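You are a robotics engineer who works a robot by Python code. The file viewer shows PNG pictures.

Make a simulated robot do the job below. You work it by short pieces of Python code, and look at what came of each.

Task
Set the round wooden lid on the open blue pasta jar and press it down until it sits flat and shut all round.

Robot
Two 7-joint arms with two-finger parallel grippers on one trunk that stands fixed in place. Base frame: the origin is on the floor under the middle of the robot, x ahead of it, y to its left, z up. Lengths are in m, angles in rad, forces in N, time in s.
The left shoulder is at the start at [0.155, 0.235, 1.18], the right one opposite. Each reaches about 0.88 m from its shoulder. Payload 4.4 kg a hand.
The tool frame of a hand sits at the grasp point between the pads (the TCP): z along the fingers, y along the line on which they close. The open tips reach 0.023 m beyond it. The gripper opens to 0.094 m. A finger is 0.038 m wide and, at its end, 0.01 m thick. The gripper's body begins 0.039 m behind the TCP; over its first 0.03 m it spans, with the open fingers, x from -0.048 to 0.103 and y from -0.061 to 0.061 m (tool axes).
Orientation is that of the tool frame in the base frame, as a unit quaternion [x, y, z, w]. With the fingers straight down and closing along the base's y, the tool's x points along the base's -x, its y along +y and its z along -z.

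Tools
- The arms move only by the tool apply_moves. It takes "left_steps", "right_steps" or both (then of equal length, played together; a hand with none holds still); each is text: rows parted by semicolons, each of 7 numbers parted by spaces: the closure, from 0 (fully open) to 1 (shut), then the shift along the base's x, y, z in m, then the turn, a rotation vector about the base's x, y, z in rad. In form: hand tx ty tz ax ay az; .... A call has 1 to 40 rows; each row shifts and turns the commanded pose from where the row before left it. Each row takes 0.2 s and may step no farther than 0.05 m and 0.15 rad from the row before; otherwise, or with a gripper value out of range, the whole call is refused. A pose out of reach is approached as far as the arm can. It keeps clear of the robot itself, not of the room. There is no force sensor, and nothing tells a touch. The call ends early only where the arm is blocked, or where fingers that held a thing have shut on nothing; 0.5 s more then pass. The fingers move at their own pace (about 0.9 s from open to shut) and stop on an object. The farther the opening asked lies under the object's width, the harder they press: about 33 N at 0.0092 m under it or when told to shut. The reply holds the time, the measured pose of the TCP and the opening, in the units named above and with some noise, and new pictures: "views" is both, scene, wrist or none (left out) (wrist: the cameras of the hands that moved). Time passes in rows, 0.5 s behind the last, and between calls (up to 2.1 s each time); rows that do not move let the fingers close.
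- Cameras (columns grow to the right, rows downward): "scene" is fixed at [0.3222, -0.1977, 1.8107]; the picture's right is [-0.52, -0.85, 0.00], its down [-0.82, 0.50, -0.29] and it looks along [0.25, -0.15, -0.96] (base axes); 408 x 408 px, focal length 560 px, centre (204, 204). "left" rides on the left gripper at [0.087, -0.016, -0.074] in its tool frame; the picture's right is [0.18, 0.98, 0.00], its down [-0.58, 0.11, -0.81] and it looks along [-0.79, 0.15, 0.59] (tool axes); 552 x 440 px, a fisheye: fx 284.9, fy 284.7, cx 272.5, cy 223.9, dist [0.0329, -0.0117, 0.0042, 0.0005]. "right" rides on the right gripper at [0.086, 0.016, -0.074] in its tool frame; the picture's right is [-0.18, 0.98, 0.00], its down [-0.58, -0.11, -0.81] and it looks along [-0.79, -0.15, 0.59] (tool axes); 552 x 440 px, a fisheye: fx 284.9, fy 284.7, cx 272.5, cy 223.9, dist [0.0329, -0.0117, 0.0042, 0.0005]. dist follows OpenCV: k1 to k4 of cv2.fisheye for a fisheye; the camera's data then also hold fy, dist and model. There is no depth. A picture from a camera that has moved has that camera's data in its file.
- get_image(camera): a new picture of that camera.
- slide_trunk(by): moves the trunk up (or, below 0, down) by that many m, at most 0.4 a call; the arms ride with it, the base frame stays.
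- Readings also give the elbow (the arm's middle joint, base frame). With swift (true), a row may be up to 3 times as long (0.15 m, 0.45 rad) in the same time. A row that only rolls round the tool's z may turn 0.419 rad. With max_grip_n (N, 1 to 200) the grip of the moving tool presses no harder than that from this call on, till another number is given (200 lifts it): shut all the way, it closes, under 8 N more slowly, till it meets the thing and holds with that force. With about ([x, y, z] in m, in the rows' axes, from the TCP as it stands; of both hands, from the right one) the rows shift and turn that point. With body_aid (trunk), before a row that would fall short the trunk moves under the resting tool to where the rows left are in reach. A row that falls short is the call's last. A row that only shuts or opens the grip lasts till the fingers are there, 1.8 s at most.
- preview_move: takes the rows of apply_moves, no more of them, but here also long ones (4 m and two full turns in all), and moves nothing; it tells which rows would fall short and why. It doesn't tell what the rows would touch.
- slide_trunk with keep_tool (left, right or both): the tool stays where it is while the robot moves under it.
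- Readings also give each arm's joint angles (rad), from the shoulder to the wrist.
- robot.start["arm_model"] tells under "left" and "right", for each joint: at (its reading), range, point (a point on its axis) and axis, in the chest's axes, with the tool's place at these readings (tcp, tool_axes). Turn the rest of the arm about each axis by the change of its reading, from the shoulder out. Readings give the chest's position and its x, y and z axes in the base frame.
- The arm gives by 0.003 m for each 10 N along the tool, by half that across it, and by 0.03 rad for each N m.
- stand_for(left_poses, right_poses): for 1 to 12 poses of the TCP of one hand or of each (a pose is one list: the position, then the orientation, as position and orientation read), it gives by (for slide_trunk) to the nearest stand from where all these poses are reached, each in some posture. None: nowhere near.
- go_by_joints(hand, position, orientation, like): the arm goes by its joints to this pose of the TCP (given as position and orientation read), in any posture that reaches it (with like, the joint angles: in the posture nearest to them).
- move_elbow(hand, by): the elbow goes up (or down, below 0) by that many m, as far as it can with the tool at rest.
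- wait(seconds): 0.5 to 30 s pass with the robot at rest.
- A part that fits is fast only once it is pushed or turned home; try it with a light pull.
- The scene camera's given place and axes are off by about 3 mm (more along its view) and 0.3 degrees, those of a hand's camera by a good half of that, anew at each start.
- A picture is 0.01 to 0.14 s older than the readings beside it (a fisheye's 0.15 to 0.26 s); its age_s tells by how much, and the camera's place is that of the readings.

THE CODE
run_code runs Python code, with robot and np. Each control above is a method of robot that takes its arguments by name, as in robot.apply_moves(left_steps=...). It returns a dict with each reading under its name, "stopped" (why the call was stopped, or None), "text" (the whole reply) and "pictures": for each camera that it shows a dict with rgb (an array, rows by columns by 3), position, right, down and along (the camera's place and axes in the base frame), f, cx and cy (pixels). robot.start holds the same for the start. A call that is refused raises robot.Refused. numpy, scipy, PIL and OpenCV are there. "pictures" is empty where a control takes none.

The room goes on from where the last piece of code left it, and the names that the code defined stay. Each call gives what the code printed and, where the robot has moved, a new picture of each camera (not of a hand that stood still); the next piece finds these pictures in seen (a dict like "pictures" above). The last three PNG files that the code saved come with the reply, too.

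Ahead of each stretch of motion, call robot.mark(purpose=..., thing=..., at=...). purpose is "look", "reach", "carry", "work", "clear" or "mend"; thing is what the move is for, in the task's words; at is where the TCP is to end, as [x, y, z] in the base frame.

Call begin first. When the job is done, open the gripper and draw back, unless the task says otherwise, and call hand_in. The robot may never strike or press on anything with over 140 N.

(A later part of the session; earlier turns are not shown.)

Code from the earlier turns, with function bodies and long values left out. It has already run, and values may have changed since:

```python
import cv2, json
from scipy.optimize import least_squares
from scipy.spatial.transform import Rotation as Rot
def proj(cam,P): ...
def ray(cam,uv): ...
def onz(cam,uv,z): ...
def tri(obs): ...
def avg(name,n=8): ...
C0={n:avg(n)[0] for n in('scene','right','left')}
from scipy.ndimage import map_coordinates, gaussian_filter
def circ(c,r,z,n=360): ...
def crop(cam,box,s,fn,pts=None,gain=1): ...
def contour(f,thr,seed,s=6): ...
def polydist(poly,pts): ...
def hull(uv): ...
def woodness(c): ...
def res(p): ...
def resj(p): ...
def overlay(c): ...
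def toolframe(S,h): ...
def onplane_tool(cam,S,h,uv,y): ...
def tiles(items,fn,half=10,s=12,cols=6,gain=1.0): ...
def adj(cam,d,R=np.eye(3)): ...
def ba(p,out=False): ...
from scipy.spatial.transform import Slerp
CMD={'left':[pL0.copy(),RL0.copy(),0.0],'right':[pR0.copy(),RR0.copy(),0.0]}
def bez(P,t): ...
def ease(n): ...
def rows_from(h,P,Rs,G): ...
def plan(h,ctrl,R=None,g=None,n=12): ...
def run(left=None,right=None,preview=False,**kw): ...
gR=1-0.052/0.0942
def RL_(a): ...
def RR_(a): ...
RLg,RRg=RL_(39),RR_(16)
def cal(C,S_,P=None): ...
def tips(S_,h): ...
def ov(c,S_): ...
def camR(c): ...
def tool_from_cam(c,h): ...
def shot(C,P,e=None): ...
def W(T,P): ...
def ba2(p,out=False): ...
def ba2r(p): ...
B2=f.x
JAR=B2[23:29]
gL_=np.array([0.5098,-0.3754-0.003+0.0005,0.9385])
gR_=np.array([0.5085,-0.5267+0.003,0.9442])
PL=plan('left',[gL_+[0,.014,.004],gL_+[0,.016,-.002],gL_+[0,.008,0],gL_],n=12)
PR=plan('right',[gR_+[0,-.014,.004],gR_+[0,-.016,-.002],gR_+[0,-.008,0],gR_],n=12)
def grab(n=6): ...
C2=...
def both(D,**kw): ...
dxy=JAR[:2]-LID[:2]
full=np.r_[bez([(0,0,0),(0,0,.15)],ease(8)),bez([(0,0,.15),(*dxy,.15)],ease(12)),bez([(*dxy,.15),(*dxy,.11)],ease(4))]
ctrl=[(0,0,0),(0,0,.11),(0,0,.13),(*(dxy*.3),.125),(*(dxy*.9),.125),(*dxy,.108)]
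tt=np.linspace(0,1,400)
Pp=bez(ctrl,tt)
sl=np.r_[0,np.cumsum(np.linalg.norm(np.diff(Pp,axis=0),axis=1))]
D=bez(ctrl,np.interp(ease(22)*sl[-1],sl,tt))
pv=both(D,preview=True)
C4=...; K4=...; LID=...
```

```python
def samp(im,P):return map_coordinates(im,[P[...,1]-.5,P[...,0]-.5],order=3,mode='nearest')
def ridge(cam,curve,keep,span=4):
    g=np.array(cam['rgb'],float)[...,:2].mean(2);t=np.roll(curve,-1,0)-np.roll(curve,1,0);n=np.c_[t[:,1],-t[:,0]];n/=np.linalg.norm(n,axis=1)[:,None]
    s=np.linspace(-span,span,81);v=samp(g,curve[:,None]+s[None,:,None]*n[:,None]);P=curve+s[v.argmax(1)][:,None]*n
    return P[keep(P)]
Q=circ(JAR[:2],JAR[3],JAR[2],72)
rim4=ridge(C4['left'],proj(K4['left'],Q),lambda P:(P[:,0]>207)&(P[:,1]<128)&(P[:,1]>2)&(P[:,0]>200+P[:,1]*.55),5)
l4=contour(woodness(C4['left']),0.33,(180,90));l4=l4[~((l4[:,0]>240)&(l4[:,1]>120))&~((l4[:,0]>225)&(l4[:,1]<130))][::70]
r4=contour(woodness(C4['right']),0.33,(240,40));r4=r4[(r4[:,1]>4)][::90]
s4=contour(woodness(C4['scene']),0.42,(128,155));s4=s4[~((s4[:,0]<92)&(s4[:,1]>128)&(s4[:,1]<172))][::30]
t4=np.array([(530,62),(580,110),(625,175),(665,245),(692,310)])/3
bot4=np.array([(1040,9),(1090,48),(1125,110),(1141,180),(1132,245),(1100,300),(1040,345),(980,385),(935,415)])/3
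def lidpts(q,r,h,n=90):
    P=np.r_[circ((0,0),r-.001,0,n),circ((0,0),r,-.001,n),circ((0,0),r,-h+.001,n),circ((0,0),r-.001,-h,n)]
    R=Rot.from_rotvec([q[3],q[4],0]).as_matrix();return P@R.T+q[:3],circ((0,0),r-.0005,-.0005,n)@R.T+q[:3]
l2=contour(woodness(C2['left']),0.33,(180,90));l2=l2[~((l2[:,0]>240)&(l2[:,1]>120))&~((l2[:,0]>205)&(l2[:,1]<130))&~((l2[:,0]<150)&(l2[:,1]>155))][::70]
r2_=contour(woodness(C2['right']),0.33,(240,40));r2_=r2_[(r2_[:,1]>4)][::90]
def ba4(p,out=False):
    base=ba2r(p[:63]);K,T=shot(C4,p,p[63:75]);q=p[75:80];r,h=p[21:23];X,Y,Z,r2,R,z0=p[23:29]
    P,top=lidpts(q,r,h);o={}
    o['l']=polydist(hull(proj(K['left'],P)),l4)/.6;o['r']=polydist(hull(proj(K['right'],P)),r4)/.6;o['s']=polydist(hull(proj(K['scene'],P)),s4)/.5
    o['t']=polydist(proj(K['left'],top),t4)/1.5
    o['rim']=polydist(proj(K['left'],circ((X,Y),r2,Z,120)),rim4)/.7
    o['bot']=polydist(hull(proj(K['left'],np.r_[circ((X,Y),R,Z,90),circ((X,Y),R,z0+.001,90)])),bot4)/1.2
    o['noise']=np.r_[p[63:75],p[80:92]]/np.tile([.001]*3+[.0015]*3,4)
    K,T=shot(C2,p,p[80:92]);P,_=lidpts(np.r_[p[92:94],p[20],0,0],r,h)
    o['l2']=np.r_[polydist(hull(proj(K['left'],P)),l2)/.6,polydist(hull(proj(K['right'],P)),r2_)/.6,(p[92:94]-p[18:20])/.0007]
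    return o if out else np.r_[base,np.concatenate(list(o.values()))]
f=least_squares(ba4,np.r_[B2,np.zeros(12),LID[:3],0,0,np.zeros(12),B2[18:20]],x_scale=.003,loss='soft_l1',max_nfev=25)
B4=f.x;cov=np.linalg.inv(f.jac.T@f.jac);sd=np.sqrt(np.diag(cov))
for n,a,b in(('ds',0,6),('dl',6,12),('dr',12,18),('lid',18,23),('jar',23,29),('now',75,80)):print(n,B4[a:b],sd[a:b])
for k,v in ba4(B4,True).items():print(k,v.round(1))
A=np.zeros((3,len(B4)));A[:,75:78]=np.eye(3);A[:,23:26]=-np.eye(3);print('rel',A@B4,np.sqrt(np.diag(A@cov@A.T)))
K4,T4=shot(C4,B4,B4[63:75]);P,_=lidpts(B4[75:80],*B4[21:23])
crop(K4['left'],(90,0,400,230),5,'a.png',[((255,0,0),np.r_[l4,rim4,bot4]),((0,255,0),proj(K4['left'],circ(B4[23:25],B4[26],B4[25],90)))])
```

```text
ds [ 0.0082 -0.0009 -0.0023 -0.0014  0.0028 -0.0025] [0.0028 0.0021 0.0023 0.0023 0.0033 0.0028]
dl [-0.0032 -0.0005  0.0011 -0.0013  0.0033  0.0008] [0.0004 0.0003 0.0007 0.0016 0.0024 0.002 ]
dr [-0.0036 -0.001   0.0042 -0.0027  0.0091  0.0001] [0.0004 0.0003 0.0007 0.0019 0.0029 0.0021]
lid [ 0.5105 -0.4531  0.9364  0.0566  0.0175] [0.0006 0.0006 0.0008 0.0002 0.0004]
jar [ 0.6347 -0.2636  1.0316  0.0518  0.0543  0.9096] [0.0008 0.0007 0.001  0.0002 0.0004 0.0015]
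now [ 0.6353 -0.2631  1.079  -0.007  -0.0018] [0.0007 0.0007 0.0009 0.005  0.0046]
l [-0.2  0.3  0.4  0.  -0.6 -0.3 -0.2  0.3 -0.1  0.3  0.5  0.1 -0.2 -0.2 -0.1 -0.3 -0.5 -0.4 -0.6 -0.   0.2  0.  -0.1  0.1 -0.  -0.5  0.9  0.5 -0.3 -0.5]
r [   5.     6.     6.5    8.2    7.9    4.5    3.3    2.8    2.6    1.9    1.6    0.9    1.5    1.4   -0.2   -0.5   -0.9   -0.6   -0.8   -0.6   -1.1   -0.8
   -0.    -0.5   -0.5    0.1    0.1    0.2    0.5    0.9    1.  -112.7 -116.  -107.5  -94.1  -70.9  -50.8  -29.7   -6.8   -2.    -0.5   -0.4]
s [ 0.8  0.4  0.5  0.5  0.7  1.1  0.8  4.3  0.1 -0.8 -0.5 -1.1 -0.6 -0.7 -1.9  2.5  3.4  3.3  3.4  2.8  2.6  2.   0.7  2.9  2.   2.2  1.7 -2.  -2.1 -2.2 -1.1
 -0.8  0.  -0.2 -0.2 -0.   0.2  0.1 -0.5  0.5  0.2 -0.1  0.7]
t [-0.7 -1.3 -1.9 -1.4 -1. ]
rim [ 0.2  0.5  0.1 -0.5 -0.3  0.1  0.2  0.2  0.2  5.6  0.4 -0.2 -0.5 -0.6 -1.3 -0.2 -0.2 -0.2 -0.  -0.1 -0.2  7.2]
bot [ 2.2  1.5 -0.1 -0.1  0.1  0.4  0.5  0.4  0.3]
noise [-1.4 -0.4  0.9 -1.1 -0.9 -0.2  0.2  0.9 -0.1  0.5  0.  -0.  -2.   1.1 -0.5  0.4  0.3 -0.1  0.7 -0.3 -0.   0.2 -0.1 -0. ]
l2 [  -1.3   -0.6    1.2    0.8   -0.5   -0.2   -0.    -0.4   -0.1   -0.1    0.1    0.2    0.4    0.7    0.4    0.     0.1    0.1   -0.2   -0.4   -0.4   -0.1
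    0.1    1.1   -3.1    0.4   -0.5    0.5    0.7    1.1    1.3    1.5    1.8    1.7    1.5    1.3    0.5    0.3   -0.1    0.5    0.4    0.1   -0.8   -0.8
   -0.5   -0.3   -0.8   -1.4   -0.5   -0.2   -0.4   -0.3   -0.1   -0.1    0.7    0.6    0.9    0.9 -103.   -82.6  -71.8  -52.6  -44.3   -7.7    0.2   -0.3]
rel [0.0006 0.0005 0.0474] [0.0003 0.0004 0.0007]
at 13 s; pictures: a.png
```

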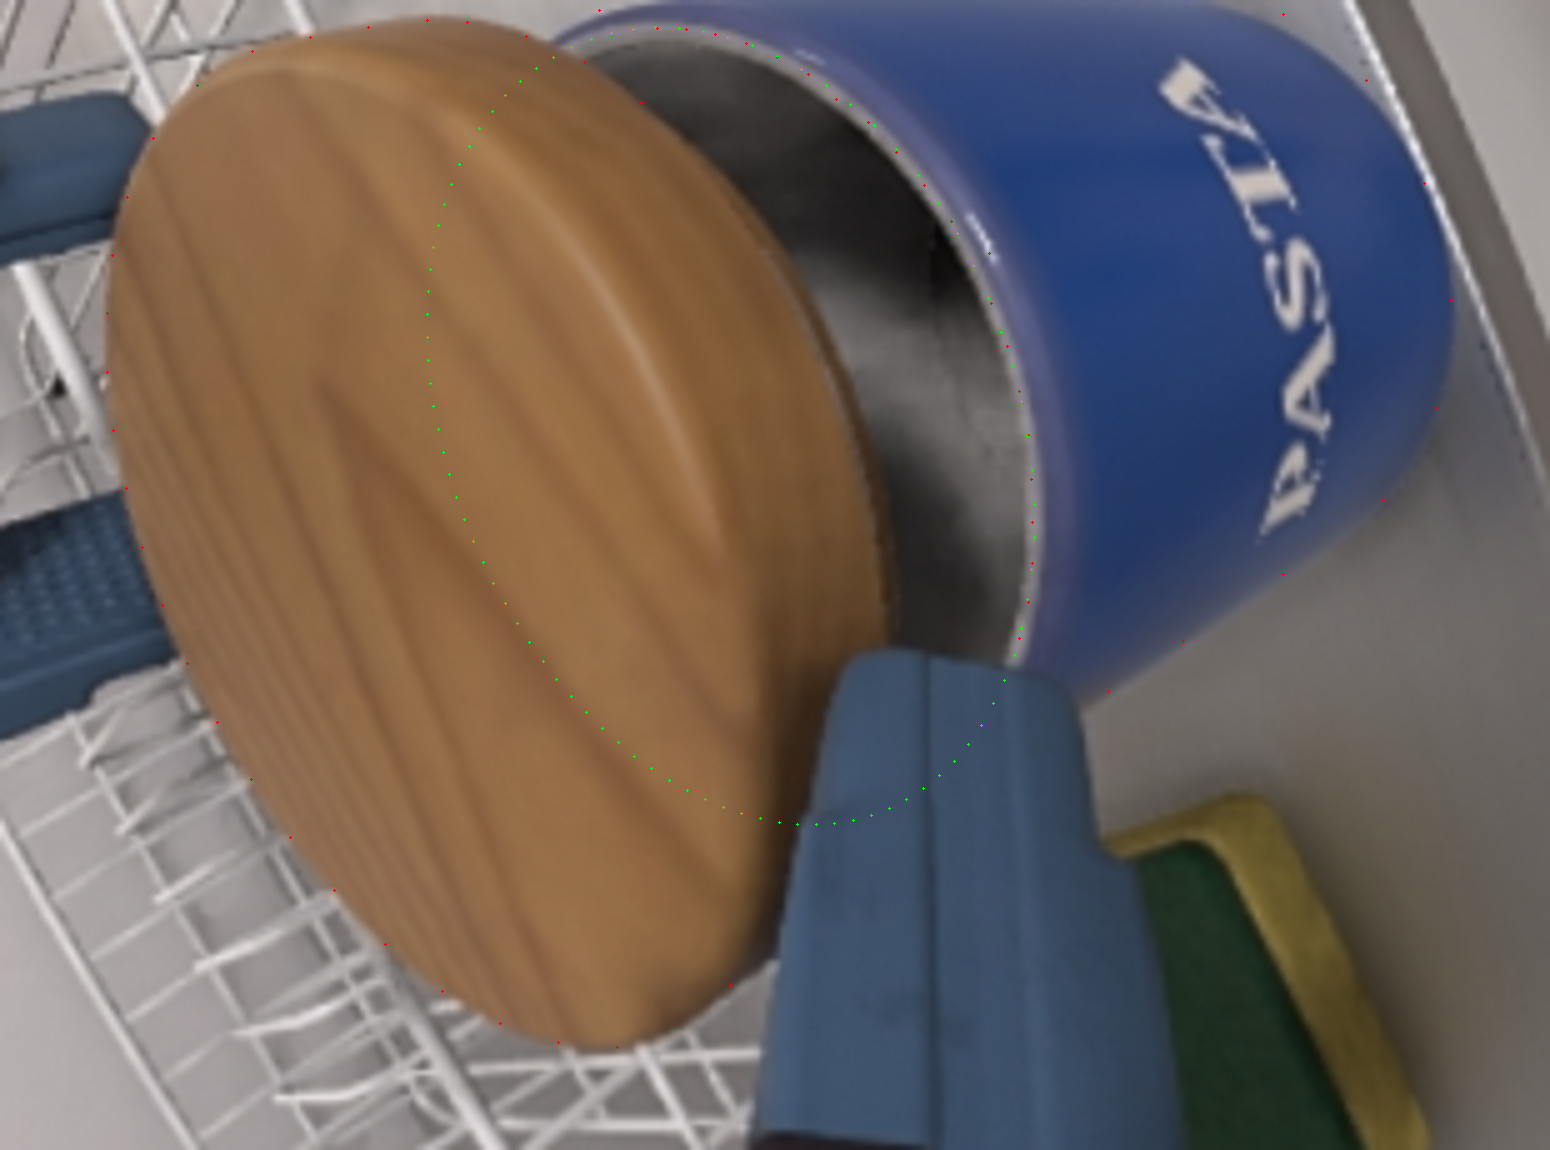

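```python
def resample(poly,n):
    p=np.r_[poly,poly[:1]];s=np.r_[0,np.cumsum(np.linalg.norm(np.diff(p,axis=0),axis=1))];t=np.linspace(0,s[-1],n,endpoint=False)
    return np.c_[np.interp(t,s,p[:,0]),np.interp(t,s,p[:,1])]
def edges(cam,curve,keep,span=3.5):
    im=np.array(cam['rgb'],float);t=np.roll(curve,-1,0)-np.roll(curve,1,0);t/=np.linalg.norm(t,axis=1)[:,None];n=np.c_[t[:,1],-t[:,0]]
    s=np.linspace(-span,span,71);G=0
    for k in range(3):
        g=gaussian_filter(im[...,k],.6);v=sum(samp(g,curve[:,None]+s[None,:,None]*n[:,None]+a*t[:,None]) for a in(-1.5,-.5,.5,1.5));G=G+np.gradient(v,axis=1)**2
    i=G.argmax(1);P=curve+s[i][:,None]*n
    return P[keep(P)&(i>2)&(i<68)]
r4=edges(C4['right'],resample(hull(proj(K4['right'],P)),50),lambda P:(P[:,1]>4)&~((P[:,0]<105)&(P[:,1]>20)))
s4=edges(C4['scene'],resample(hull(proj(K4['scene'],P)),30),lambda P:P[:,1]>4,2)
K2,T2=shot(C2,B4,B4[80:92]);P2,_=lidpts(np.r_[B4[92:94],B4[20],0,0],*B4[21:23])
r2_=edges(C2['right'],resample(hull(proj(K2['right'],P2)),50),lambda P:P[:,1]>4)
rim4=rim4[np.abs(ba4(B4,True)['rim'])<3];bot4=bot4[2:]
f=least_squares(ba4,B4,x_scale=.003,loss='soft_l1',max_nfev=25)
B4=f.x;cov=np.linalg.inv(f.jac.T@f.jac);sd=np.sqrt(np.diag(cov))
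for n,a,b in(('ds',0,6),('dl',6,12),('dr',12,18),('lid',18,23),('jar',23,29),('now',75,80)):print(n,B4[a:b],sd[a:b])
for k,v in ba4(B4,True).items():print(k,v.round(1))
print('rel',A@B4,np.sqrt(np.diag(A@cov@A.T)))
```

```text
ds [ 0.0076 -0.0006 -0.0033 -0.002   0.0017 -0.0023] [0.0025 0.0021 0.0024 0.0023 0.003  0.0028]
dl [-0.0031 -0.0007  0.0011 -0.0015  0.0031 -0.0004] [0.0004 0.0003 0.0007 0.0016 0.0024 0.0019]
dr [-0.0033 -0.0009  0.0044 -0.0028  0.0058  0.0001] [0.0004 0.0003 0.0007 0.0019 0.0028 0.0021]
lid [ 0.5109 -0.4531  0.9366  0.0567  0.0174] [0.0007 0.0006 0.0008 0.0002 0.0004]
jar [ 0.6346 -0.2636  1.0323  0.0517  0.0541  0.9104] [0.0008 0.0007 0.0011 0.0002 0.0004 0.0015]
now [ 0.6353 -0.2633  1.0799 -0.0025  0.0017] [0.0007 0.0007 0.001  0.0046 0.0042]
l [-0.3  0.2  0.3 -0.2 -0.9 -0.5 -0.3  0.3 -0.1  0.4  0.7  0.3  0.   0.   0.1 -0.1 -0.3 -0.2 -0.5 -0.   0.1 -0.2 -0.4 -0.1  0.  -0.4  1.5  1.  -0.  -0.4]
r [ 0.1 -0.2 -0.  -0.1  0.1  0.1  0.1  0.   0.6 -0.1 -0.3  0.   0.1 -0.2  0.1 -0.1  0.1 -0.   0.3 -0.1 -0.1  0. ]
s [-0.3  1.2  1.   2.4 -0.9  1.3  1.2  0.9  1.2  0.4  0.3 -0.5  0.1  0.1 -0.  -0.  -0.7  1.2  1.   3.4  0.1 -0.   0.3  0.9  4.   1.9 -2.7 -0.1  1.1]
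t [-0.4 -0.9 -1.5 -0.9 -0.5]
rim [ 0.2  0.4  0.1 -0.5 -0.3  0.1  0.1  0.2  0.1  0.4 -0.2 -0.5 -0.5 -1.2 -0.   0.1  0.1  0.3  0.3  0.2]
bot [0.3 0.2 0.3 0.5 0.5 0.5 0.5]
noise [-1.5 -0.5  1.8 -0.8 -0.2 -0.2  0.2  0.5 -0.5  0.1 -0.1 -0.  -1.8  1.3 -0.2  0.4  0.2 -0.   1.1 -0.3 -0.5 -0.  -0.1 -0. ]
l2 [-1.3 -0.6  1.1  0.7 -0.5 -0.2  0.  -0.4 -0.1 -0.   0.1  0.2  0.4  0.7  0.4  0.   0.1  0.  -0.2 -0.4 -0.4 -0.1  0.1  1.1 -3.1  0.4 -0.5 -0.2  0.9  0.   0.1
 -0.4 -0.4 -0.3 -0.2  0.3 -0.2  0.5  0.2 -0.4 -0.7  0.2  0.5  0.3 -0.3 -0.   0.1  0.1  0.4  0.4 -0.3 -0.3  0.1 -0.4]
rel [0.0007 0.0003 0.0475] [0.0003 0.0004 0.0007]
at 13 s; pictures: none, as the robot has not moved
```

```python
e=np.array([-.0007,-.0003,-.0285])
S5=both(bez([(0,0,0),(e[0],e[1],-.012),(e[0],e[1],-.022),e],ease(9)));C5,K5,T5=grab()
def fitlid(C,q0,keeps,show=None):
    K,T=shot(C,B4);q=np.array(q0,float)
    for it in range(3):
        P,_=lidpts(q,*B4[21:23])
        E={k:edges(C[k],resample(hull(proj(K[k],P)),50),keeps[k],2 if k=='scene' else (7 if it==0 else 3.5)) for k in keeps}
        def rs(p):
            K_,_=shot(C,B4,p[5:]);P,_=lidpts(p[:5],*B4[21:23])
            return np.r_[np.concatenate([polydist(hull(proj(K_[k],P)),E[k]) for k in E])/.6,p[5:]/np.tile([.001]*3+[.0015]*3,2)]
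        f=least_squares(rs,np.r_[q,np.zeros(12)],x_scale=.003,loss='soft_l1');q=f.x[:5];K,T=shot(C,B4,f.x[5:])
    print('lid',q,'rel jar',q[:3]-B4[23:26],'rms',np.sqrt(np.mean(f.fun**2)));return q,K
keeps={'left':lambda P:~((P[:,0]>240)&(P[:,1]>120))&~((P[:,0]>225)&(P[:,1]<130))&(P[:,1]>3),'right':lambda P:(P[:,1]>4)&~((P[:,0]<105)&(P[:,1]>20)),'scene':lambda P:P[:,1]>4}
q5,K5=fitlid(C5,B4[75:80]+[*e,0,0],keeps)
crop(K5['left'],(0,0,450,260),3,'a.png');crop(K5['scene'],(60,80,220,240),7,'c.png',gain=1.3)
```

```text
time: 15.3
left_position: [0.6339, -0.1855, 1.052]
left_orientation: [0.001, 0.944, -0.331, -0.001]
left_width: 0.0
left_joint angles: [1.728, 0.452, -1.11, 1.471, -1.541, 1.052, -1.822]
left_elbow: [0.5311, 0.2456, 1.134]
right_position: [0.6327, -0.3384, 1.0593]
right_orientation: [0.703, 0.698, 0.098, -0.097]
right_width: 0.052
right_joint angles: [-0.77, 2.372, 0.894, 1.641, -0.806, 1.079, -1.206]
right_elbow: [0.3281, -0.5058, 1.3261]
left joints allow a turn about the tool's z of: [1.047, -4.887]
right joints allow a turn about the tool's z of: [4.363, -1.92]
trunk travel left (down, up): [-0.17, 0.218]
chest position: [0.1076, -0.0001, 1.163]
chest axes: [[0.9528, 0.0, -0.3036], [0.0, 1.0, 0.0], [0.3036, 0.0, 0.9528]] 
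stopped None
left meas-cmd [ 0.0007  0.0031 -0.001 ] [ 0.0062  0.0012 -0.0026]
right meas-cmd [ 0.0008 -0.004   0.0006] [-0.0027 -0.0004 -0.0072]
left cam-derived [ 0.6348 -0.1856  1.0506] -cmd [ 0.0016  0.003  -0.0024] [ 0.0094  0.0009 -0.0036]
right cam-derived [ 0.6325 -0.3374  1.0592] -cmd [ 0.0006 -0.0031  0.0005] [-0.0024 -0.0015 -0.0104]
lid [ 0.6346 -0.2634  1.0505 -0.028  -0.0055] rel jar [0.     0.0002 0.0182] rms 0.6328415474906478
at 15 s; pictures: scene, right, left, a.png, c.png
```

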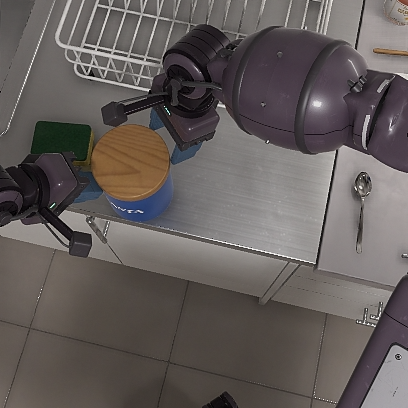

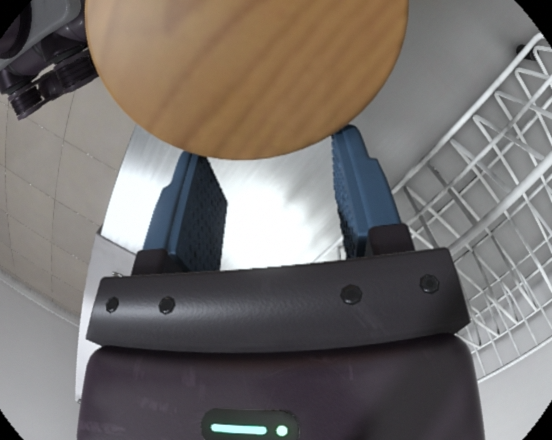

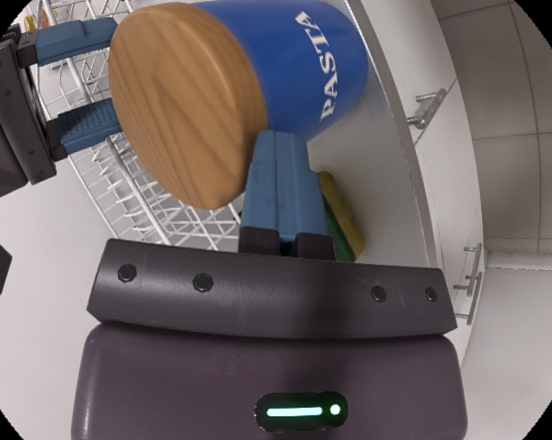

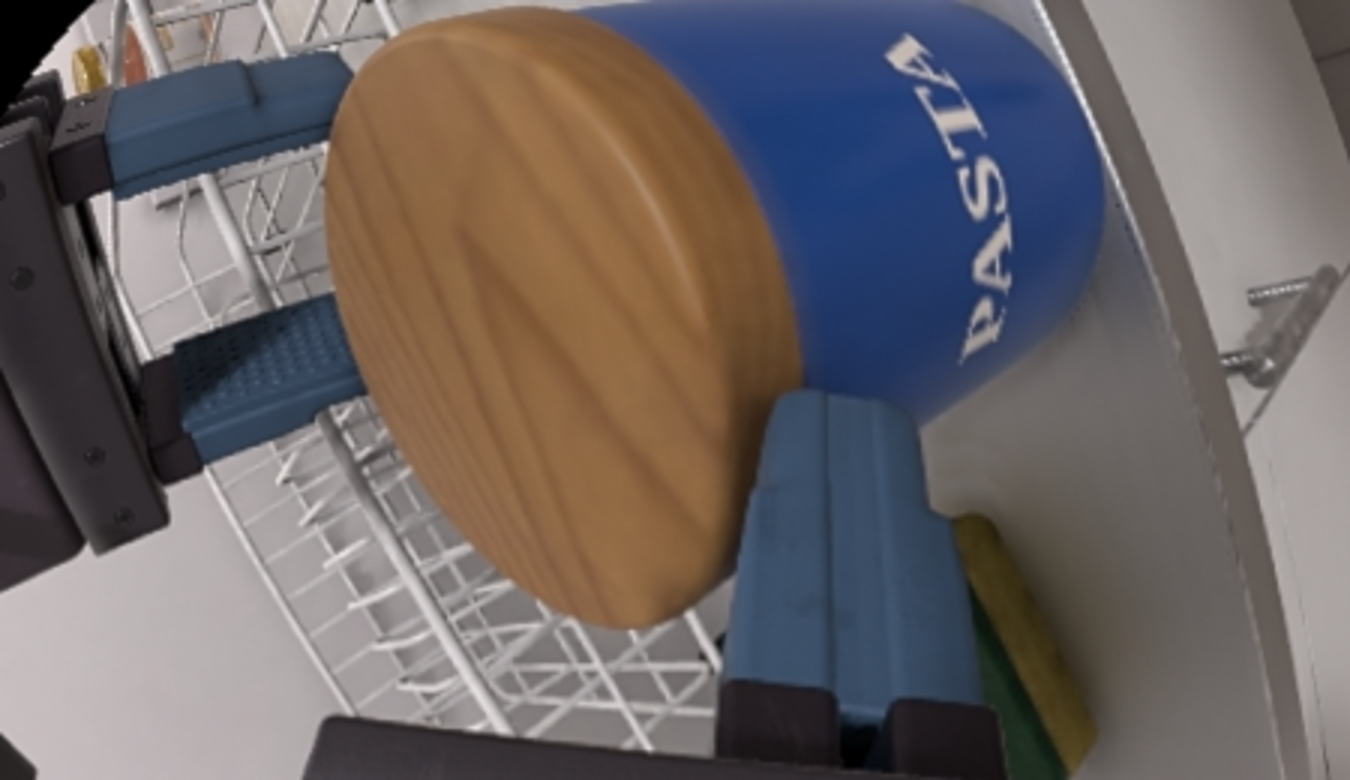

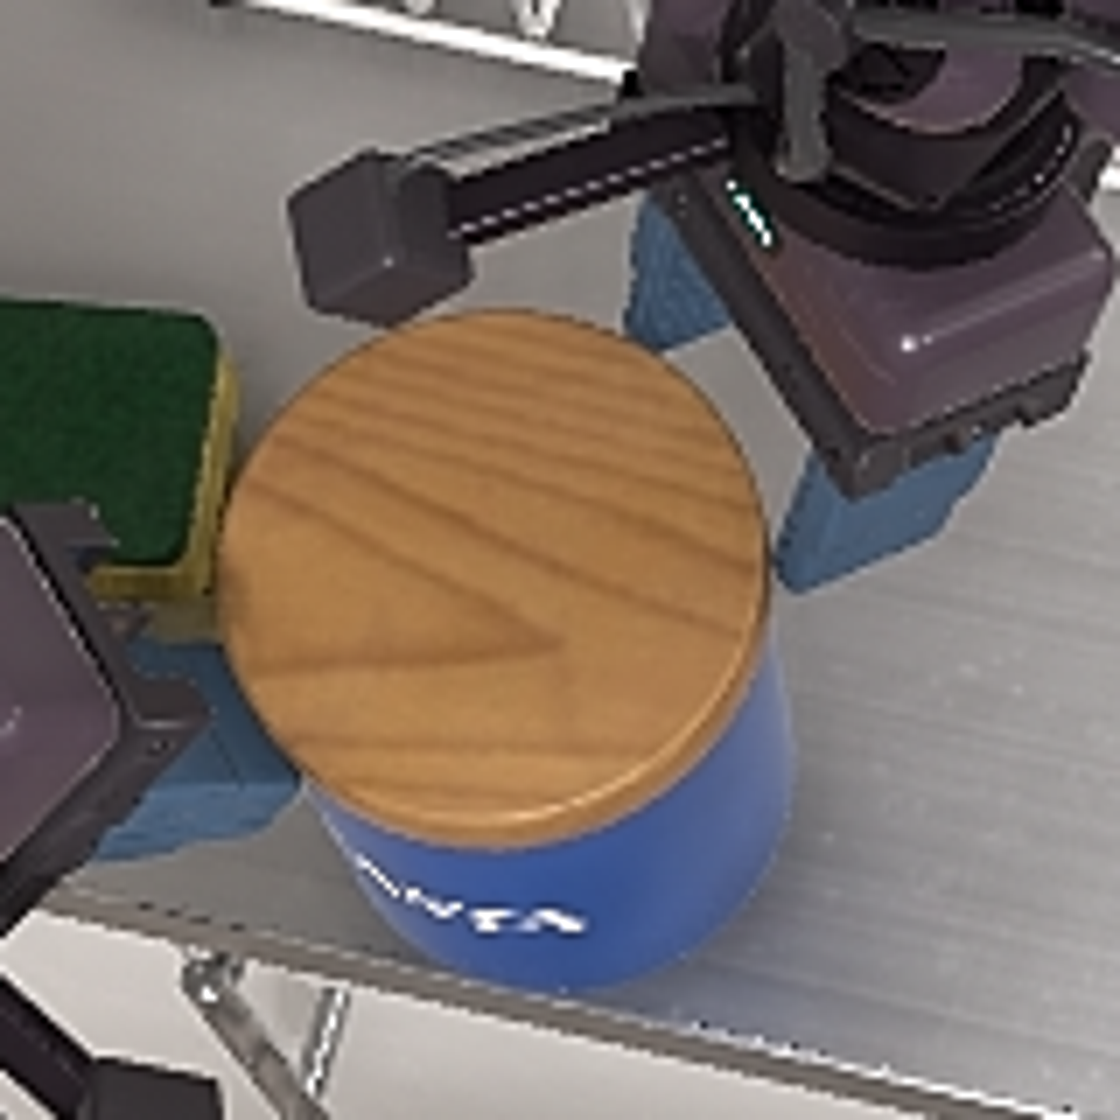

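```python
S6=run(plan('left',[CMD['left'][0]+[0,0,-.003]],n=3),plan('right',[CMD['right'][0]+[0,0,-.005]],n=3));C6,K6,T6=grab()
q6,K6=fitlid(C6,q5+[0,0,-.001,.02,0],keeps)
```

```text
time: 16.2
left_position: [0.6343, -0.1856, 1.0503]
left_orientation: [0.001, 0.943, -0.334, -0.001]
left_width: 0.0
left_joint angles: [1.721, 0.454, -1.108, 1.471, -1.543, 1.045, -1.826]
left_elbow: [0.529, 0.2444, 1.1318]
right_position: [0.6328, -0.3372, 1.0548]
right_orientation: [0.702, 0.698, 0.099, -0.097]
right_width: 0.0521
right_joint angles: [-0.778, 2.375, 0.892, 1.641, -0.805, 1.068, -1.211]
right_elbow: [0.331, -0.5076, 1.325]
left joints allow a turn about the tool's z of: [1.047, -4.887]
right joints allow a turn about the tool's z of: [4.363, -1.92]
trunk travel left (down, up): [-0.17, 0.218]
chest position: [0.1073, -0.0001, 1.1632]
chest axes: [[0.953, 0.0, -0.303], [0.0, 1.0, 0.0], [0.303, 0.0, 0.953]] 
stopped None
left meas-cmd [0.0011 0.003  0.0003] [-0.0001  0.0012 -0.0026]
right meas-cmd [ 0.0009 -0.0028  0.0011] [-0.0011 -0.002  -0.006 ]
left cam-derived [ 0.6346 -0.1867  1.0505] -cmd [0.0013 0.0019 0.0005] [-0.      0.0007 -0.0029]
right cam-derived [ 0.6334 -0.3356  1.0557] -cmd [ 0.0015 -0.0012  0.002 ] [ 0.0002 -0.003  -0.0096]
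lid [ 0.6344 -0.2636  1.0489 -0.007  -0.001 ] rel jar [-0.0002  0.      0.0165] rms 0.5471084985563593
at 16 s; pictures: scene, right
```

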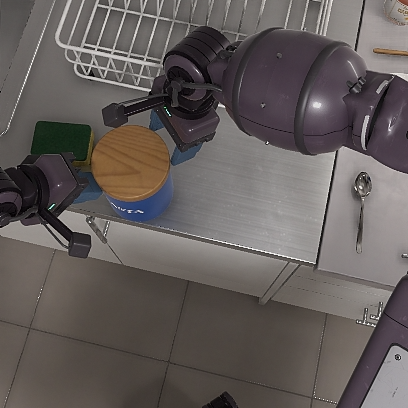

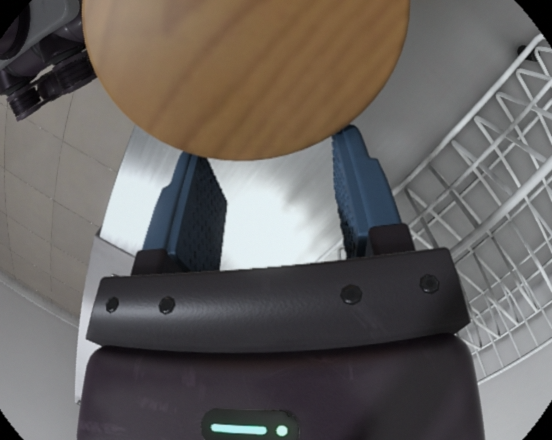

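```python
n=16;t=ease(n);pr,Rr,_=CMD['right'];pl=CMD['left'][0]
top=np.array([q6[0]-.001,q6[1],1.080])
PRp=bez([pr,pr+[0,-.035,0],pr+[0,-.02,.06],top+[0,-.03,.03],top+[0,0,.03],top],t)
RRs=Slerp([0,1],Rot.from_matrix([Rr,RR_(0)]))(np.clip((t-.15)/.8,0,1)).as_matrix()
endL=np.array([.575,-.045,1.03])
PLp=bez([pl,pl+[0,.035,0],pl+[0,.10,0],endL,endL,endL],t)
for p,R,l in zip(PRp,RRs,PLp):
    c=p+R@[.018,0,.0235];d=p+R@[-.018,0,.0235];print(np.array([c[1]-q6[1],c[2]-q6[2],d[2]-q6[2]]),l-pl)
PR=rows_from('right',PRp,RRs,[gR]*6+[1.0]*(n-6));PL=rows_from('left',PLp,[CMD['left'][1]]*n,[1.0]*8+[0.0]*(n-8))
pv=run(PL,PR,preview=True)
if 'every row' in pv['text']:
    robot.mark(purpose='reach',thing='middle of the wooden lid on the jar',at=[float(v) for v in top])
    S7=run(PL,PR);C7,K7,T7=grab()
    crop(K7['left'],(40,0,280,170),6,'a.png',gain=1.2);crop(K7['scene'],(60,80,220,240),7,'c.png',gain=1.3)
```

```text
[-0.0489 -0.0127 -0.0226] [-0.     0.002 -0.   ]
[-0.0536 -0.0118 -0.0217] [-0.     0.008 -0.   ]
[-0.059  -0.0086 -0.0185] [-0.0004  0.0183 -0.0001]
[-0.0626 -0.0024 -0.0122] [-0.0017  0.0328 -0.0006]
[-0.0627  0.006  -0.003 ] [-0.005   0.0508 -0.0017]
[-0.0579  0.0154  0.0075] [-0.0108  0.0707 -0.0037]
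[-0.0482  0.0241  0.0173] [-0.0192  0.0906 -0.0066]
[-0.035   0.0304  0.0248] [-0.0291  0.1085 -0.01  ]
[-0.0205  0.0335  0.0291] [-0.039   0.1228 -0.0134]
[-0.0068  0.0334  0.03  ] [-0.0474  0.1329 -0.0163]
[0.0042 0.0304 0.0281] [-0.0532  0.1391 -0.0183]
[0.0117 0.0254 0.0241] [-0.0565  0.1421 -0.0194]
[0.0158 0.0194 0.0189] [-0.0578  0.1433 -0.0199]
[0.0174 0.0136 0.0136] [-0.0582  0.1435 -0.02  ]
[0.018  0.0093 0.0093] [-0.0582  0.1436 -0.02  ]
[0.018  0.0076 0.0076] [-0.0582  0.1436 -0.02  ]
every row is in reach
time: 19.9
left_position: [0.5748, -0.0439, 1.0287]
left_orientation: [0.0, 0.942, -0.335, 0.001]
left_width: 0.0939
left_joint angles: [1.541, 0.824, -1.068, 1.948, -1.576, 1.018, -1.742]
left_elbow: [0.4942, 0.3926, 1.1142]
right_position: [0.6351, -0.2638, 1.0788]
right_orientation: [0.708, 0.706, 0.0, 0.0]
right_width: 0.0
right_joint angles: [-0.728, 2.539, 0.988, 1.698, -1.037, 1.208, -0.866]
right_elbow: [0.3673, -0.4565, 1.3489]
left joints allow a turn about the tool's z of: [1.222, -4.712]
right joints allow a turn about the tool's z of: [3.84, -2.094]
trunk travel left (down, up): [-0.17, 0.218]
chest position: [0.1088, 0.0005, 1.1615]
chest axes: [[0.9523, 0.0, -0.305], [0.0, 1.0, 0.0], [0.305, 0.0, 0.9523]] 
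stopped None
left meas-cmd [-0.0002  0.0011 -0.0013] [-0.0027 -0.0019  0.0007]
right meas-cmd [ 0.0017 -0.0002 -0.0012] [-0.      0.     -0.0028]
left cam-derived [ 0.5766 -0.0442  1.0293] -cmd [ 0.0016  0.0008 -0.0007] [ 0.0013 -0.0027 -0.0001]
right cam-derived [ 0.6357 -0.2635  1.0801] -cmd [0.0024 0.     0.0001] [ 0.0006 -0.0013 -0.0017]
at 20 s; pictures: scene, right, left, a.png, c.png
```

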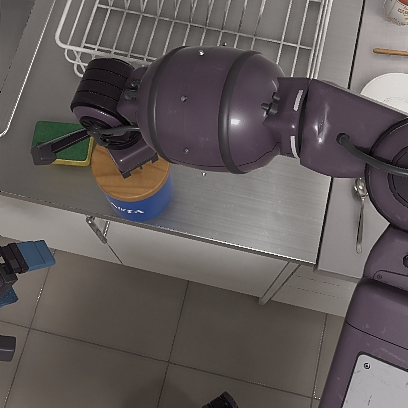

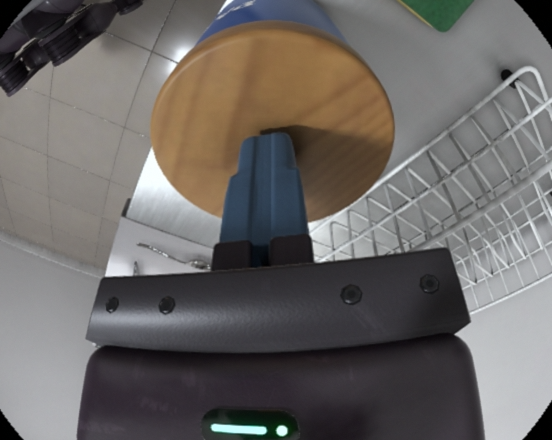

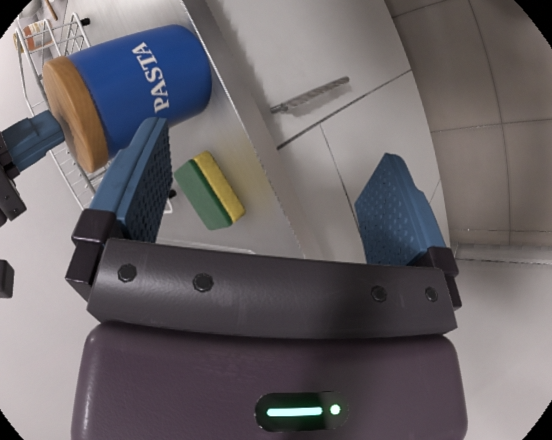

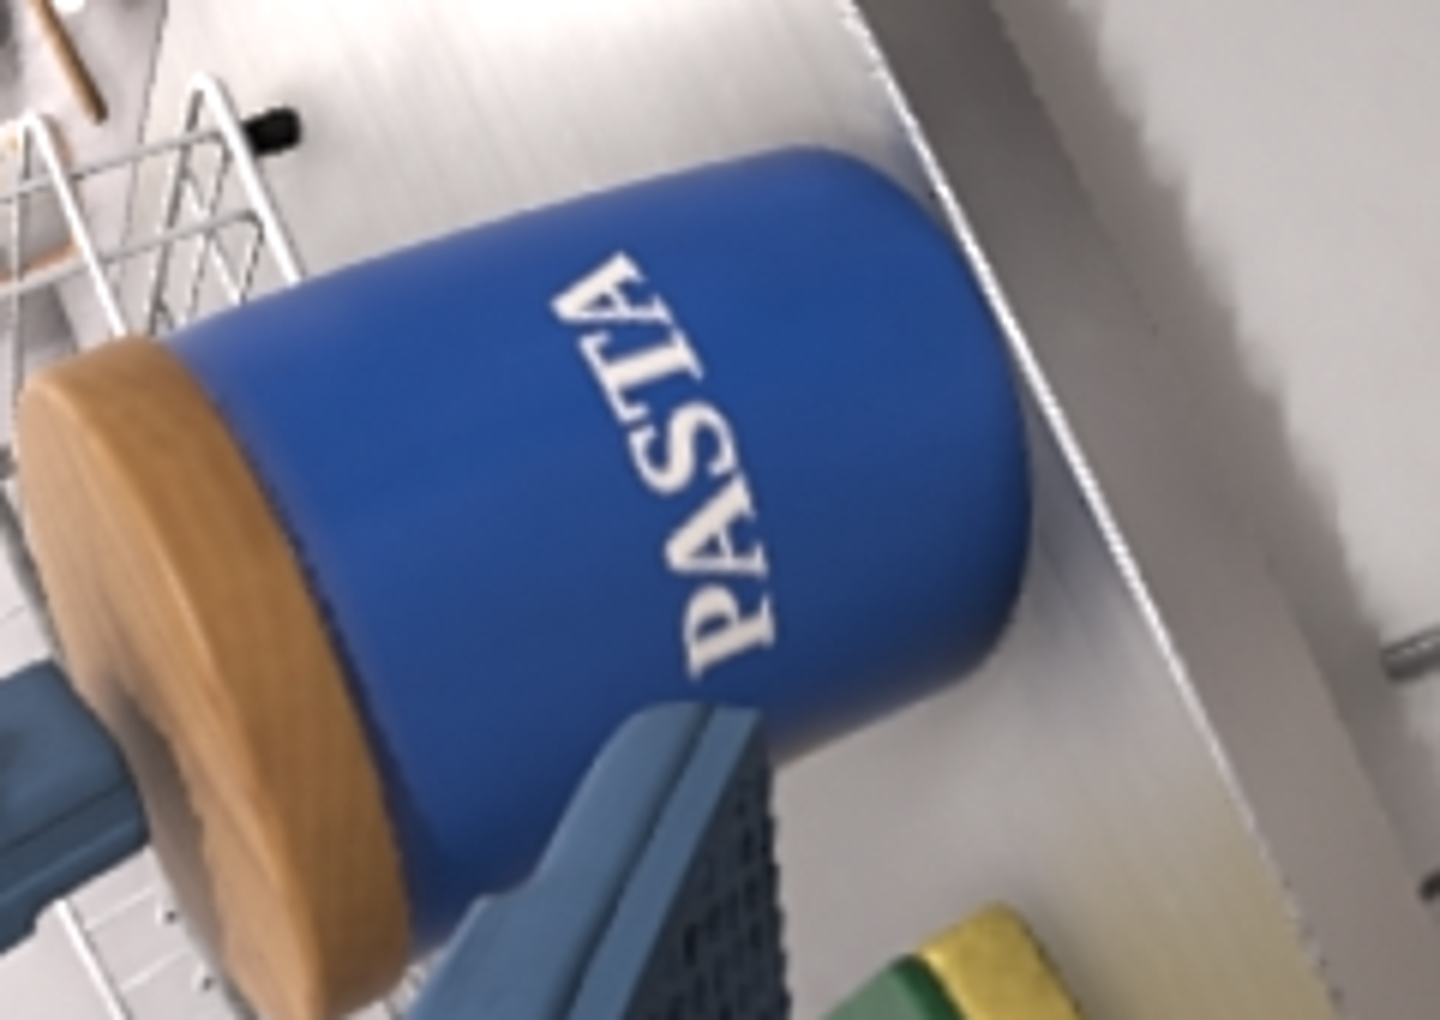

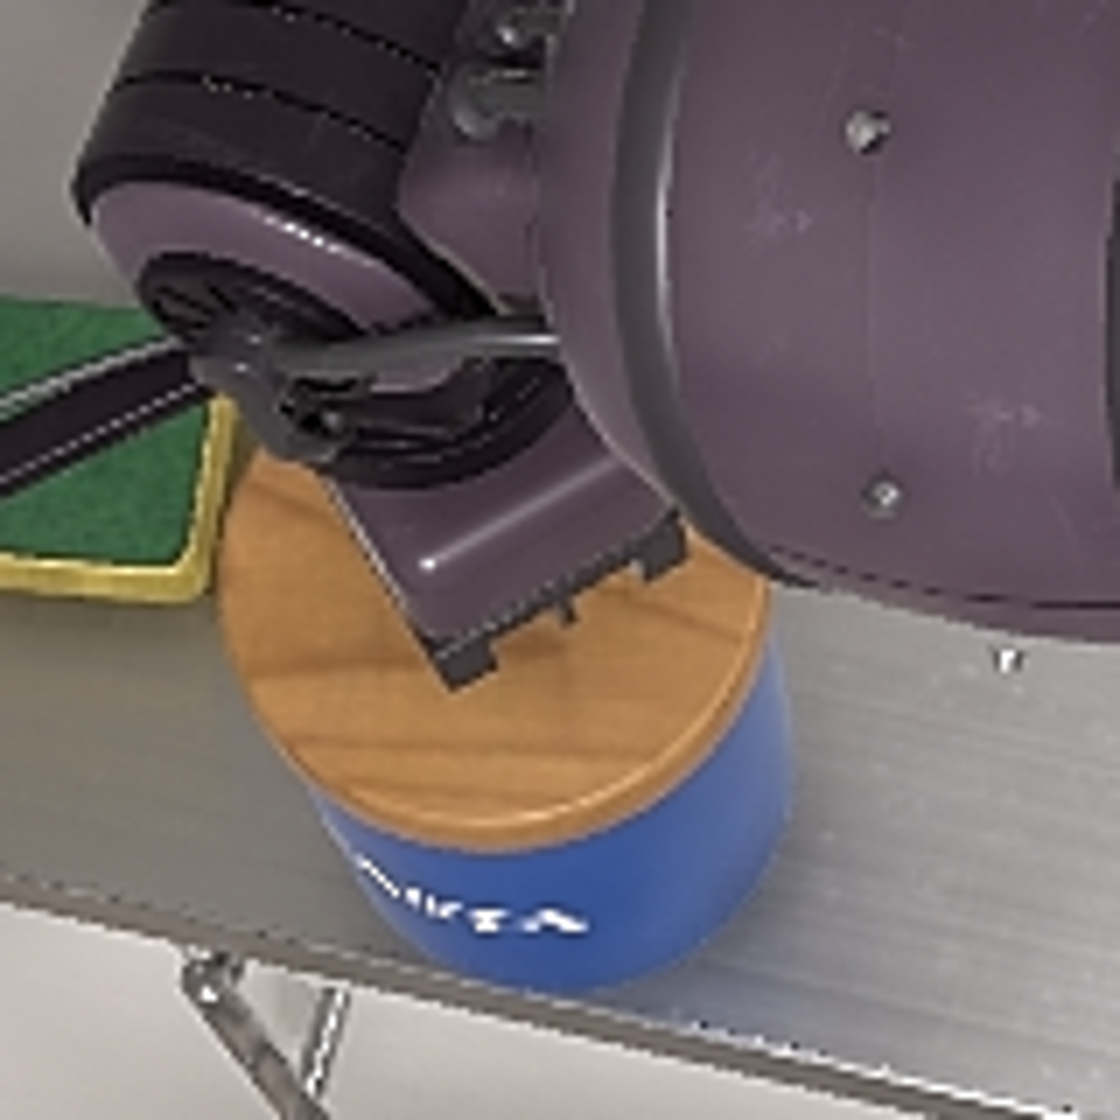

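```python
pr=CMD['right'][0];tgt=np.array([pr[0]-.0005,pr[1],1.0555])
robot.mark(purpose='work',thing='press the wooden lid down on the blue pasta jar',at=[float(tgt[0]),float(tgt[1]),1.072])
Pp=np.r_[bez([pr,tgt],ease(9)),[tgt]*2]
S8=run(right=rows_from('right',Pp,[CMD['right'][1]]*len(Pp),[1.0]*len(Pp)));C8,K8,T8=grab()
crop(K8['left'],(40,0,280,170),6,'a.png',gain=1.2)
```

```text
time: 22.1
left_position: [0.5744, -0.0445, 1.0284]
left_orientation: [-0.001, 0.942, -0.335, 0.002]
left_width: 0.0939
left_joint angles: [1.538, 0.822, -1.072, 1.946, -1.576, 1.016, -1.744]
left_elbow: [0.4936, 0.3942, 1.1129]
right_position: [0.6331, -0.2621, 1.0727]
right_orientation: [0.708, 0.707, 0.003, 0.002]
right_width: 0.0
right_joint angles: [-0.738, 2.548, 0.977, 1.698, -1.044, 1.183, -0.864]
right_elbow: [0.3653, -0.452, 1.3504]
right joints allow a turn about the tool's z of: [3.84, -2.094]
trunk travel left (down, up): [-0.17, 0.218]
chest position: [0.1077, -0.0002, 1.1632]
chest axes: [[0.9533, -0.0001, -0.302], [0.0, 1.0, -0.0003], [0.302, 0.0003, 0.9533]] 
stopped None
left meas-cmd [-0.0006  0.0005 -0.0016] [-0.0027 -0.0031  0.0032]
right meas-cmd [0.0002 0.0015 0.0172] [ 0.0014 -0.0071 -0.0014]
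left cam-derived [ 0.5755 -0.0447  1.0281] -cmd [ 0.0005  0.0003 -0.0019] [-0.0023 -0.0032 -0.0004]
right cam-derived [ 0.6322 -0.2622  1.0737] -cmd [-0.0006  0.0013  0.0182] [ 0.0002 -0.0099 -0.0036]
at 22 s; pictures: scene, right, a.png
```

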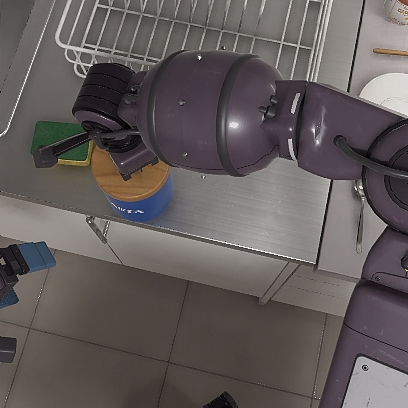

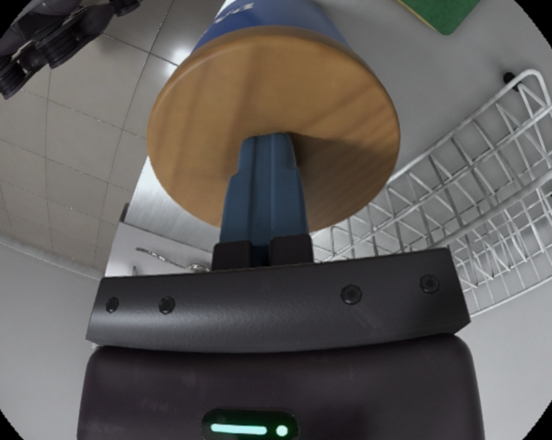

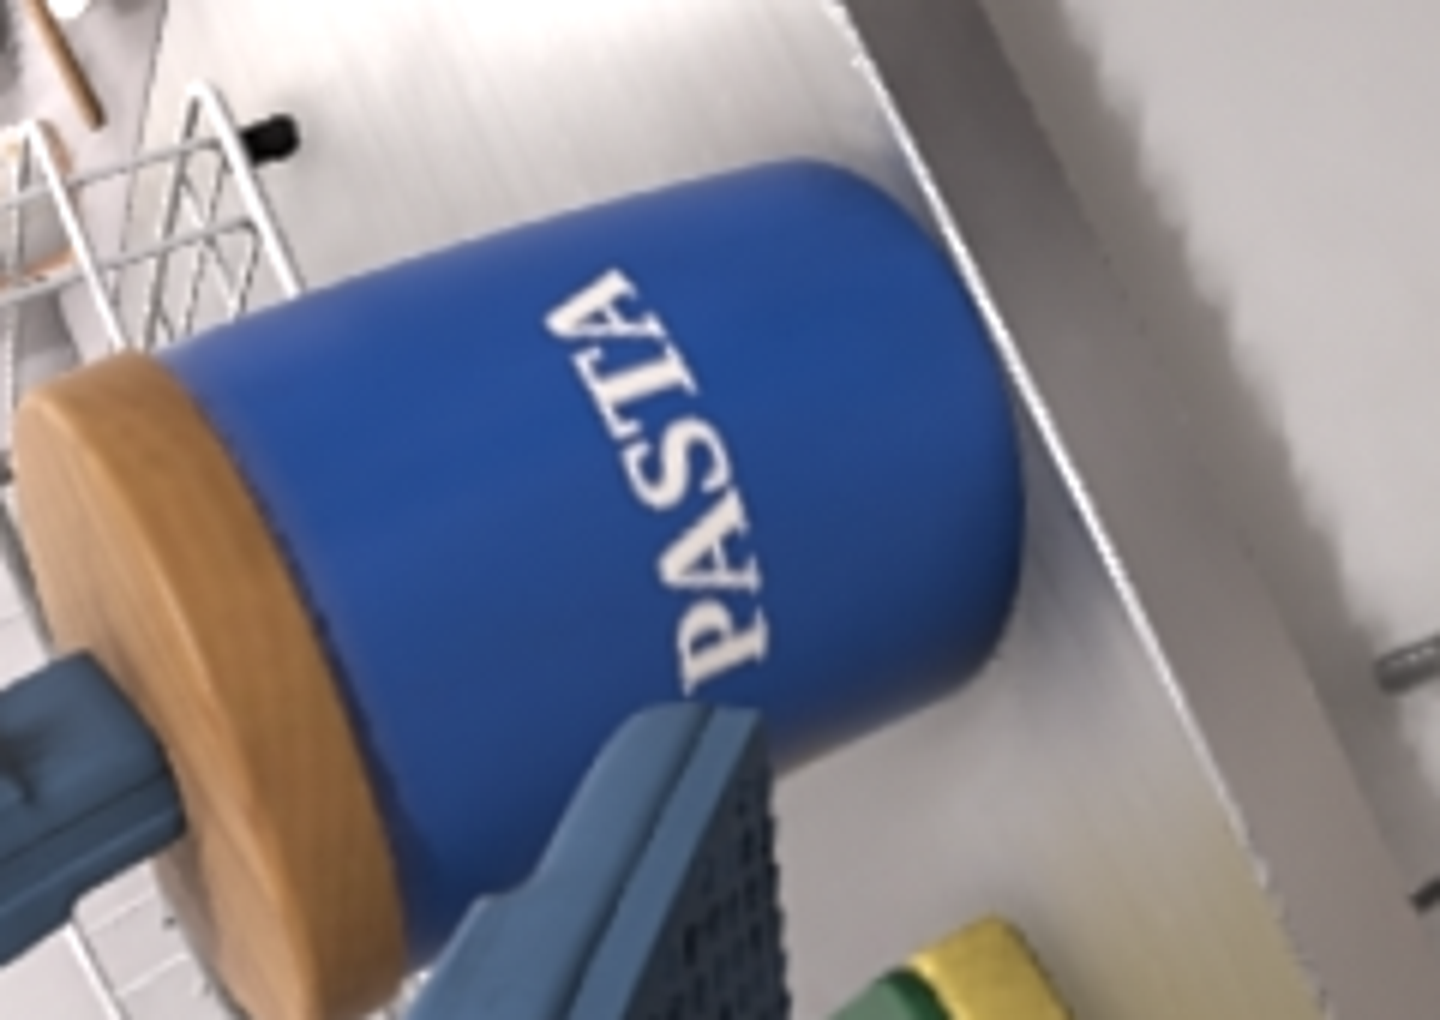

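```python
def shift(a,b,box):
    A_=np.array(a['rgb'],np.float32).mean(2)[box[1]:box[3],box[0]:box[2]];B_=np.array(b['rgb'],np.float32).mean(2)[box[1]:box[3],box[0]:box[2]]
    return cv2.findTransformECC(A_,B_,np.eye(2,3,dtype=np.float32),cv2.MOTION_TRANSLATION,(3,100,1e-6),None,3)[1][:,2]
for C in(C4,C6,C7,C8):print(shift(C0['scene'],C['scene'],(116,204,150,218)))
keeps8={'left':lambda P:~((P[:,0]<72)&(P[:,1]>105)&(P[:,1]<145))&(P[:,0]<106),'right':lambda P:~((P[:,0]>215)&(P[:,0]<315)&(P[:,1]>150)),'scene':lambda P:P[:,1]>168}
q7,_=fitlid(C7,q6,keeps8);q8,_=fitlid(C8,q6,keeps8)
```

```text
[-0.0118  0.0281]
[-0.0515  0.0406]
[-0.1229  0.0633]
[-0.1739  0.0974]
lid [ 0.6342 -0.2634  1.0489 -0.0093 -0.0089] rel jar [-0.0004  0.0002  0.0165] rms 1.0106155681295235
lid [ 0.6339 -0.2632  1.0495 -0.0147 -0.0042] rel jar [-0.0006  0.0003  0.0172] rms 1.0934101937811387
at 22 s; pictures: none, as the robot has not moved
```

```python
n=18;t=ease(n);pr,Rr,_=CMD['right'];pl=CMD['left'][0]
eR=np.array([.6316,-.3343,1.0565]);eL=np.array([.6330,-.1885,1.0508])
PRp=bez([pr,pr+[0,0,.065],pr+[0,-.03,.06],eR+[0,-.025,.06],eR+[0,-.03,-.003],eR+[0,-.012,0],eR],t)
RRs=Slerp([0,1],Rot.from_matrix([Rr,RRg]))(np.clip((t-.08)/.72,0,1)).as_matrix()
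PLp=bez([pl,pl,pl+[0,-.02,.01],eL+[0,.07,0],eL+[0,.03,0],eL+[0,.012,0],eL],t)
for p,R,l in zip(PRp,RRs,PLp):
    c=p+R@[.018,0,.0235];d=p+R@[-.018,0,.0235];print(np.array([c[1]-q6[1],c[2]-q6[2],d[2]-q6[2]]),p-eR,l-eL)
PR=rows_from('right',PRp,RRs,[1.0]*4+[gR]*(n-4));PL=rows_from('left',PLp,[RLg]*n,[1.0]*n)
pv=run(PL,PR,preview=True)
if 'every row' in pv['text']:
    robot.mark(purpose='reach',thing='edge of the wooden lid, for the light pull check',at=[float(v) for v in eR])
    S9=run(PL,PR);C9,K9,T9=grab()
```

```text
[ 0.018  -0.0135 -0.0135] [0.0013 0.0707 0.0024] [-0.058   0.1435 -0.0208]
[ 0.0175 -0.0047 -0.0047] [0.0013 0.0702 0.0112] [-0.058   0.1431 -0.0206]
[0.0155 0.0068 0.0068] [0.0013 0.0683 0.0227] [-0.0576  0.1418 -0.0201]
[0.0114 0.0185 0.0179] [0.0012 0.0637 0.0341] [-0.0563  0.1384 -0.0188]
[0.0038 0.028  0.0265] [0.0012 0.0556 0.0431] [-0.053   0.132  -0.0167]
[-0.0073  0.0338  0.0313] [0.001  0.0439 0.0483] [-0.0473  0.1221 -0.0139]
[-0.0209  0.0351  0.0315] [0.0009 0.0296 0.0491] [-0.0391  0.1086 -0.0107]
[-0.0352  0.032   0.0273] [0.0006 0.0146 0.0453] [-0.0295  0.0923 -0.0076]
[-0.0479  0.0252  0.0194] [0.0004 0.0013 0.0379] [-0.0199  0.0747 -0.0048]
[-0.057   0.0163  0.0094] [ 0.0003 -0.0085  0.0283] [-0.0118  0.0573 -0.0027]
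[-0.0617  0.0072 -0.0009] [ 0.0001 -0.0138  0.0184] [-0.006   0.0416 -0.0013]
[-0.0623 -0.0004 -0.0095] [ 0.0001 -0.0149  0.0101] [-0.0025  0.0286 -0.0005]
[-0.0599 -0.0056 -0.0155] [ 0.     -0.0129  0.0044] [-0.0008  0.0184 -0.0002]
[-0.0563 -0.0086 -0.0185] [ 0.     -0.0093  0.0014] [-0.0002  0.0111 -0.    ]
[-0.0526 -0.0098 -0.0197] [ 0.     -0.0056  0.0002] [-0.      0.0059 -0.    ]
[-0.0495 -0.01   -0.0199] [ 0.     -0.0026 -0.    ] [-0.      0.0026 -0.    ]
[-0.0476 -0.01   -0.0199] [ 0.     -0.0006 -0.    ] [-0.      0.0006 -0.    ]
[-0.047  -0.01   -0.0199] [0. 0. 0.] [0. 0. 0.]
every row is in reach
time: 25.8
left_position: [0.6317, -0.1858, 1.0514]
left_orientation: [-0.001, 0.943, -0.331, 0.0]
left_width: 0.0001
left_joint angles: [1.717, 0.449, -1.108, 1.473, -1.55, 1.051, -1.817]
left_elbow: [0.5272, 0.2435, 1.1328]
right_position: [0.6337, -0.3383, 1.056]
right_orientation: [0.703, 0.698, 0.099, -0.096]
right_width: 0.0525
right_joint angles: [-0.871, 2.349, 1.019, 1.635, -0.871, 1.107, -1.173]
right_elbow: [0.3299, -0.5146, 1.316]
left joints allow a turn about the tool's z of: [1.047, -4.887]
right joints allow a turn about the tool's z of: [4.363, -1.92]
trunk travel left (down, up): [-0.17, 0.218]
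chest position: [0.1077, 0.0002, 1.1635]
chest axes: [[0.9539, -0.0001, -0.3002], [0.0, 1.0, -0.0001], [0.3002, 0.0001, 0.9539]] 
stopped None
left meas-cmd [-0.0013  0.0027  0.0006] [0.0055 0.0007 0.0019]
right meas-cmd [ 0.0021 -0.004  -0.0005] [-0.0027 -0.0032 -0.0076]
left cam-derived [ 0.6331 -0.1869  1.0507] -cmd [ 0.0001  0.0016 -0.0001] [0.0069 0.0046 0.0025]
right cam-derived [ 0.634  -0.3384  1.0578] -cmd [ 0.0024 -0.0041  0.0013] [-0.0023 -0.003  -0.008 ]
at 26 s; pictures: scene, right, left
```

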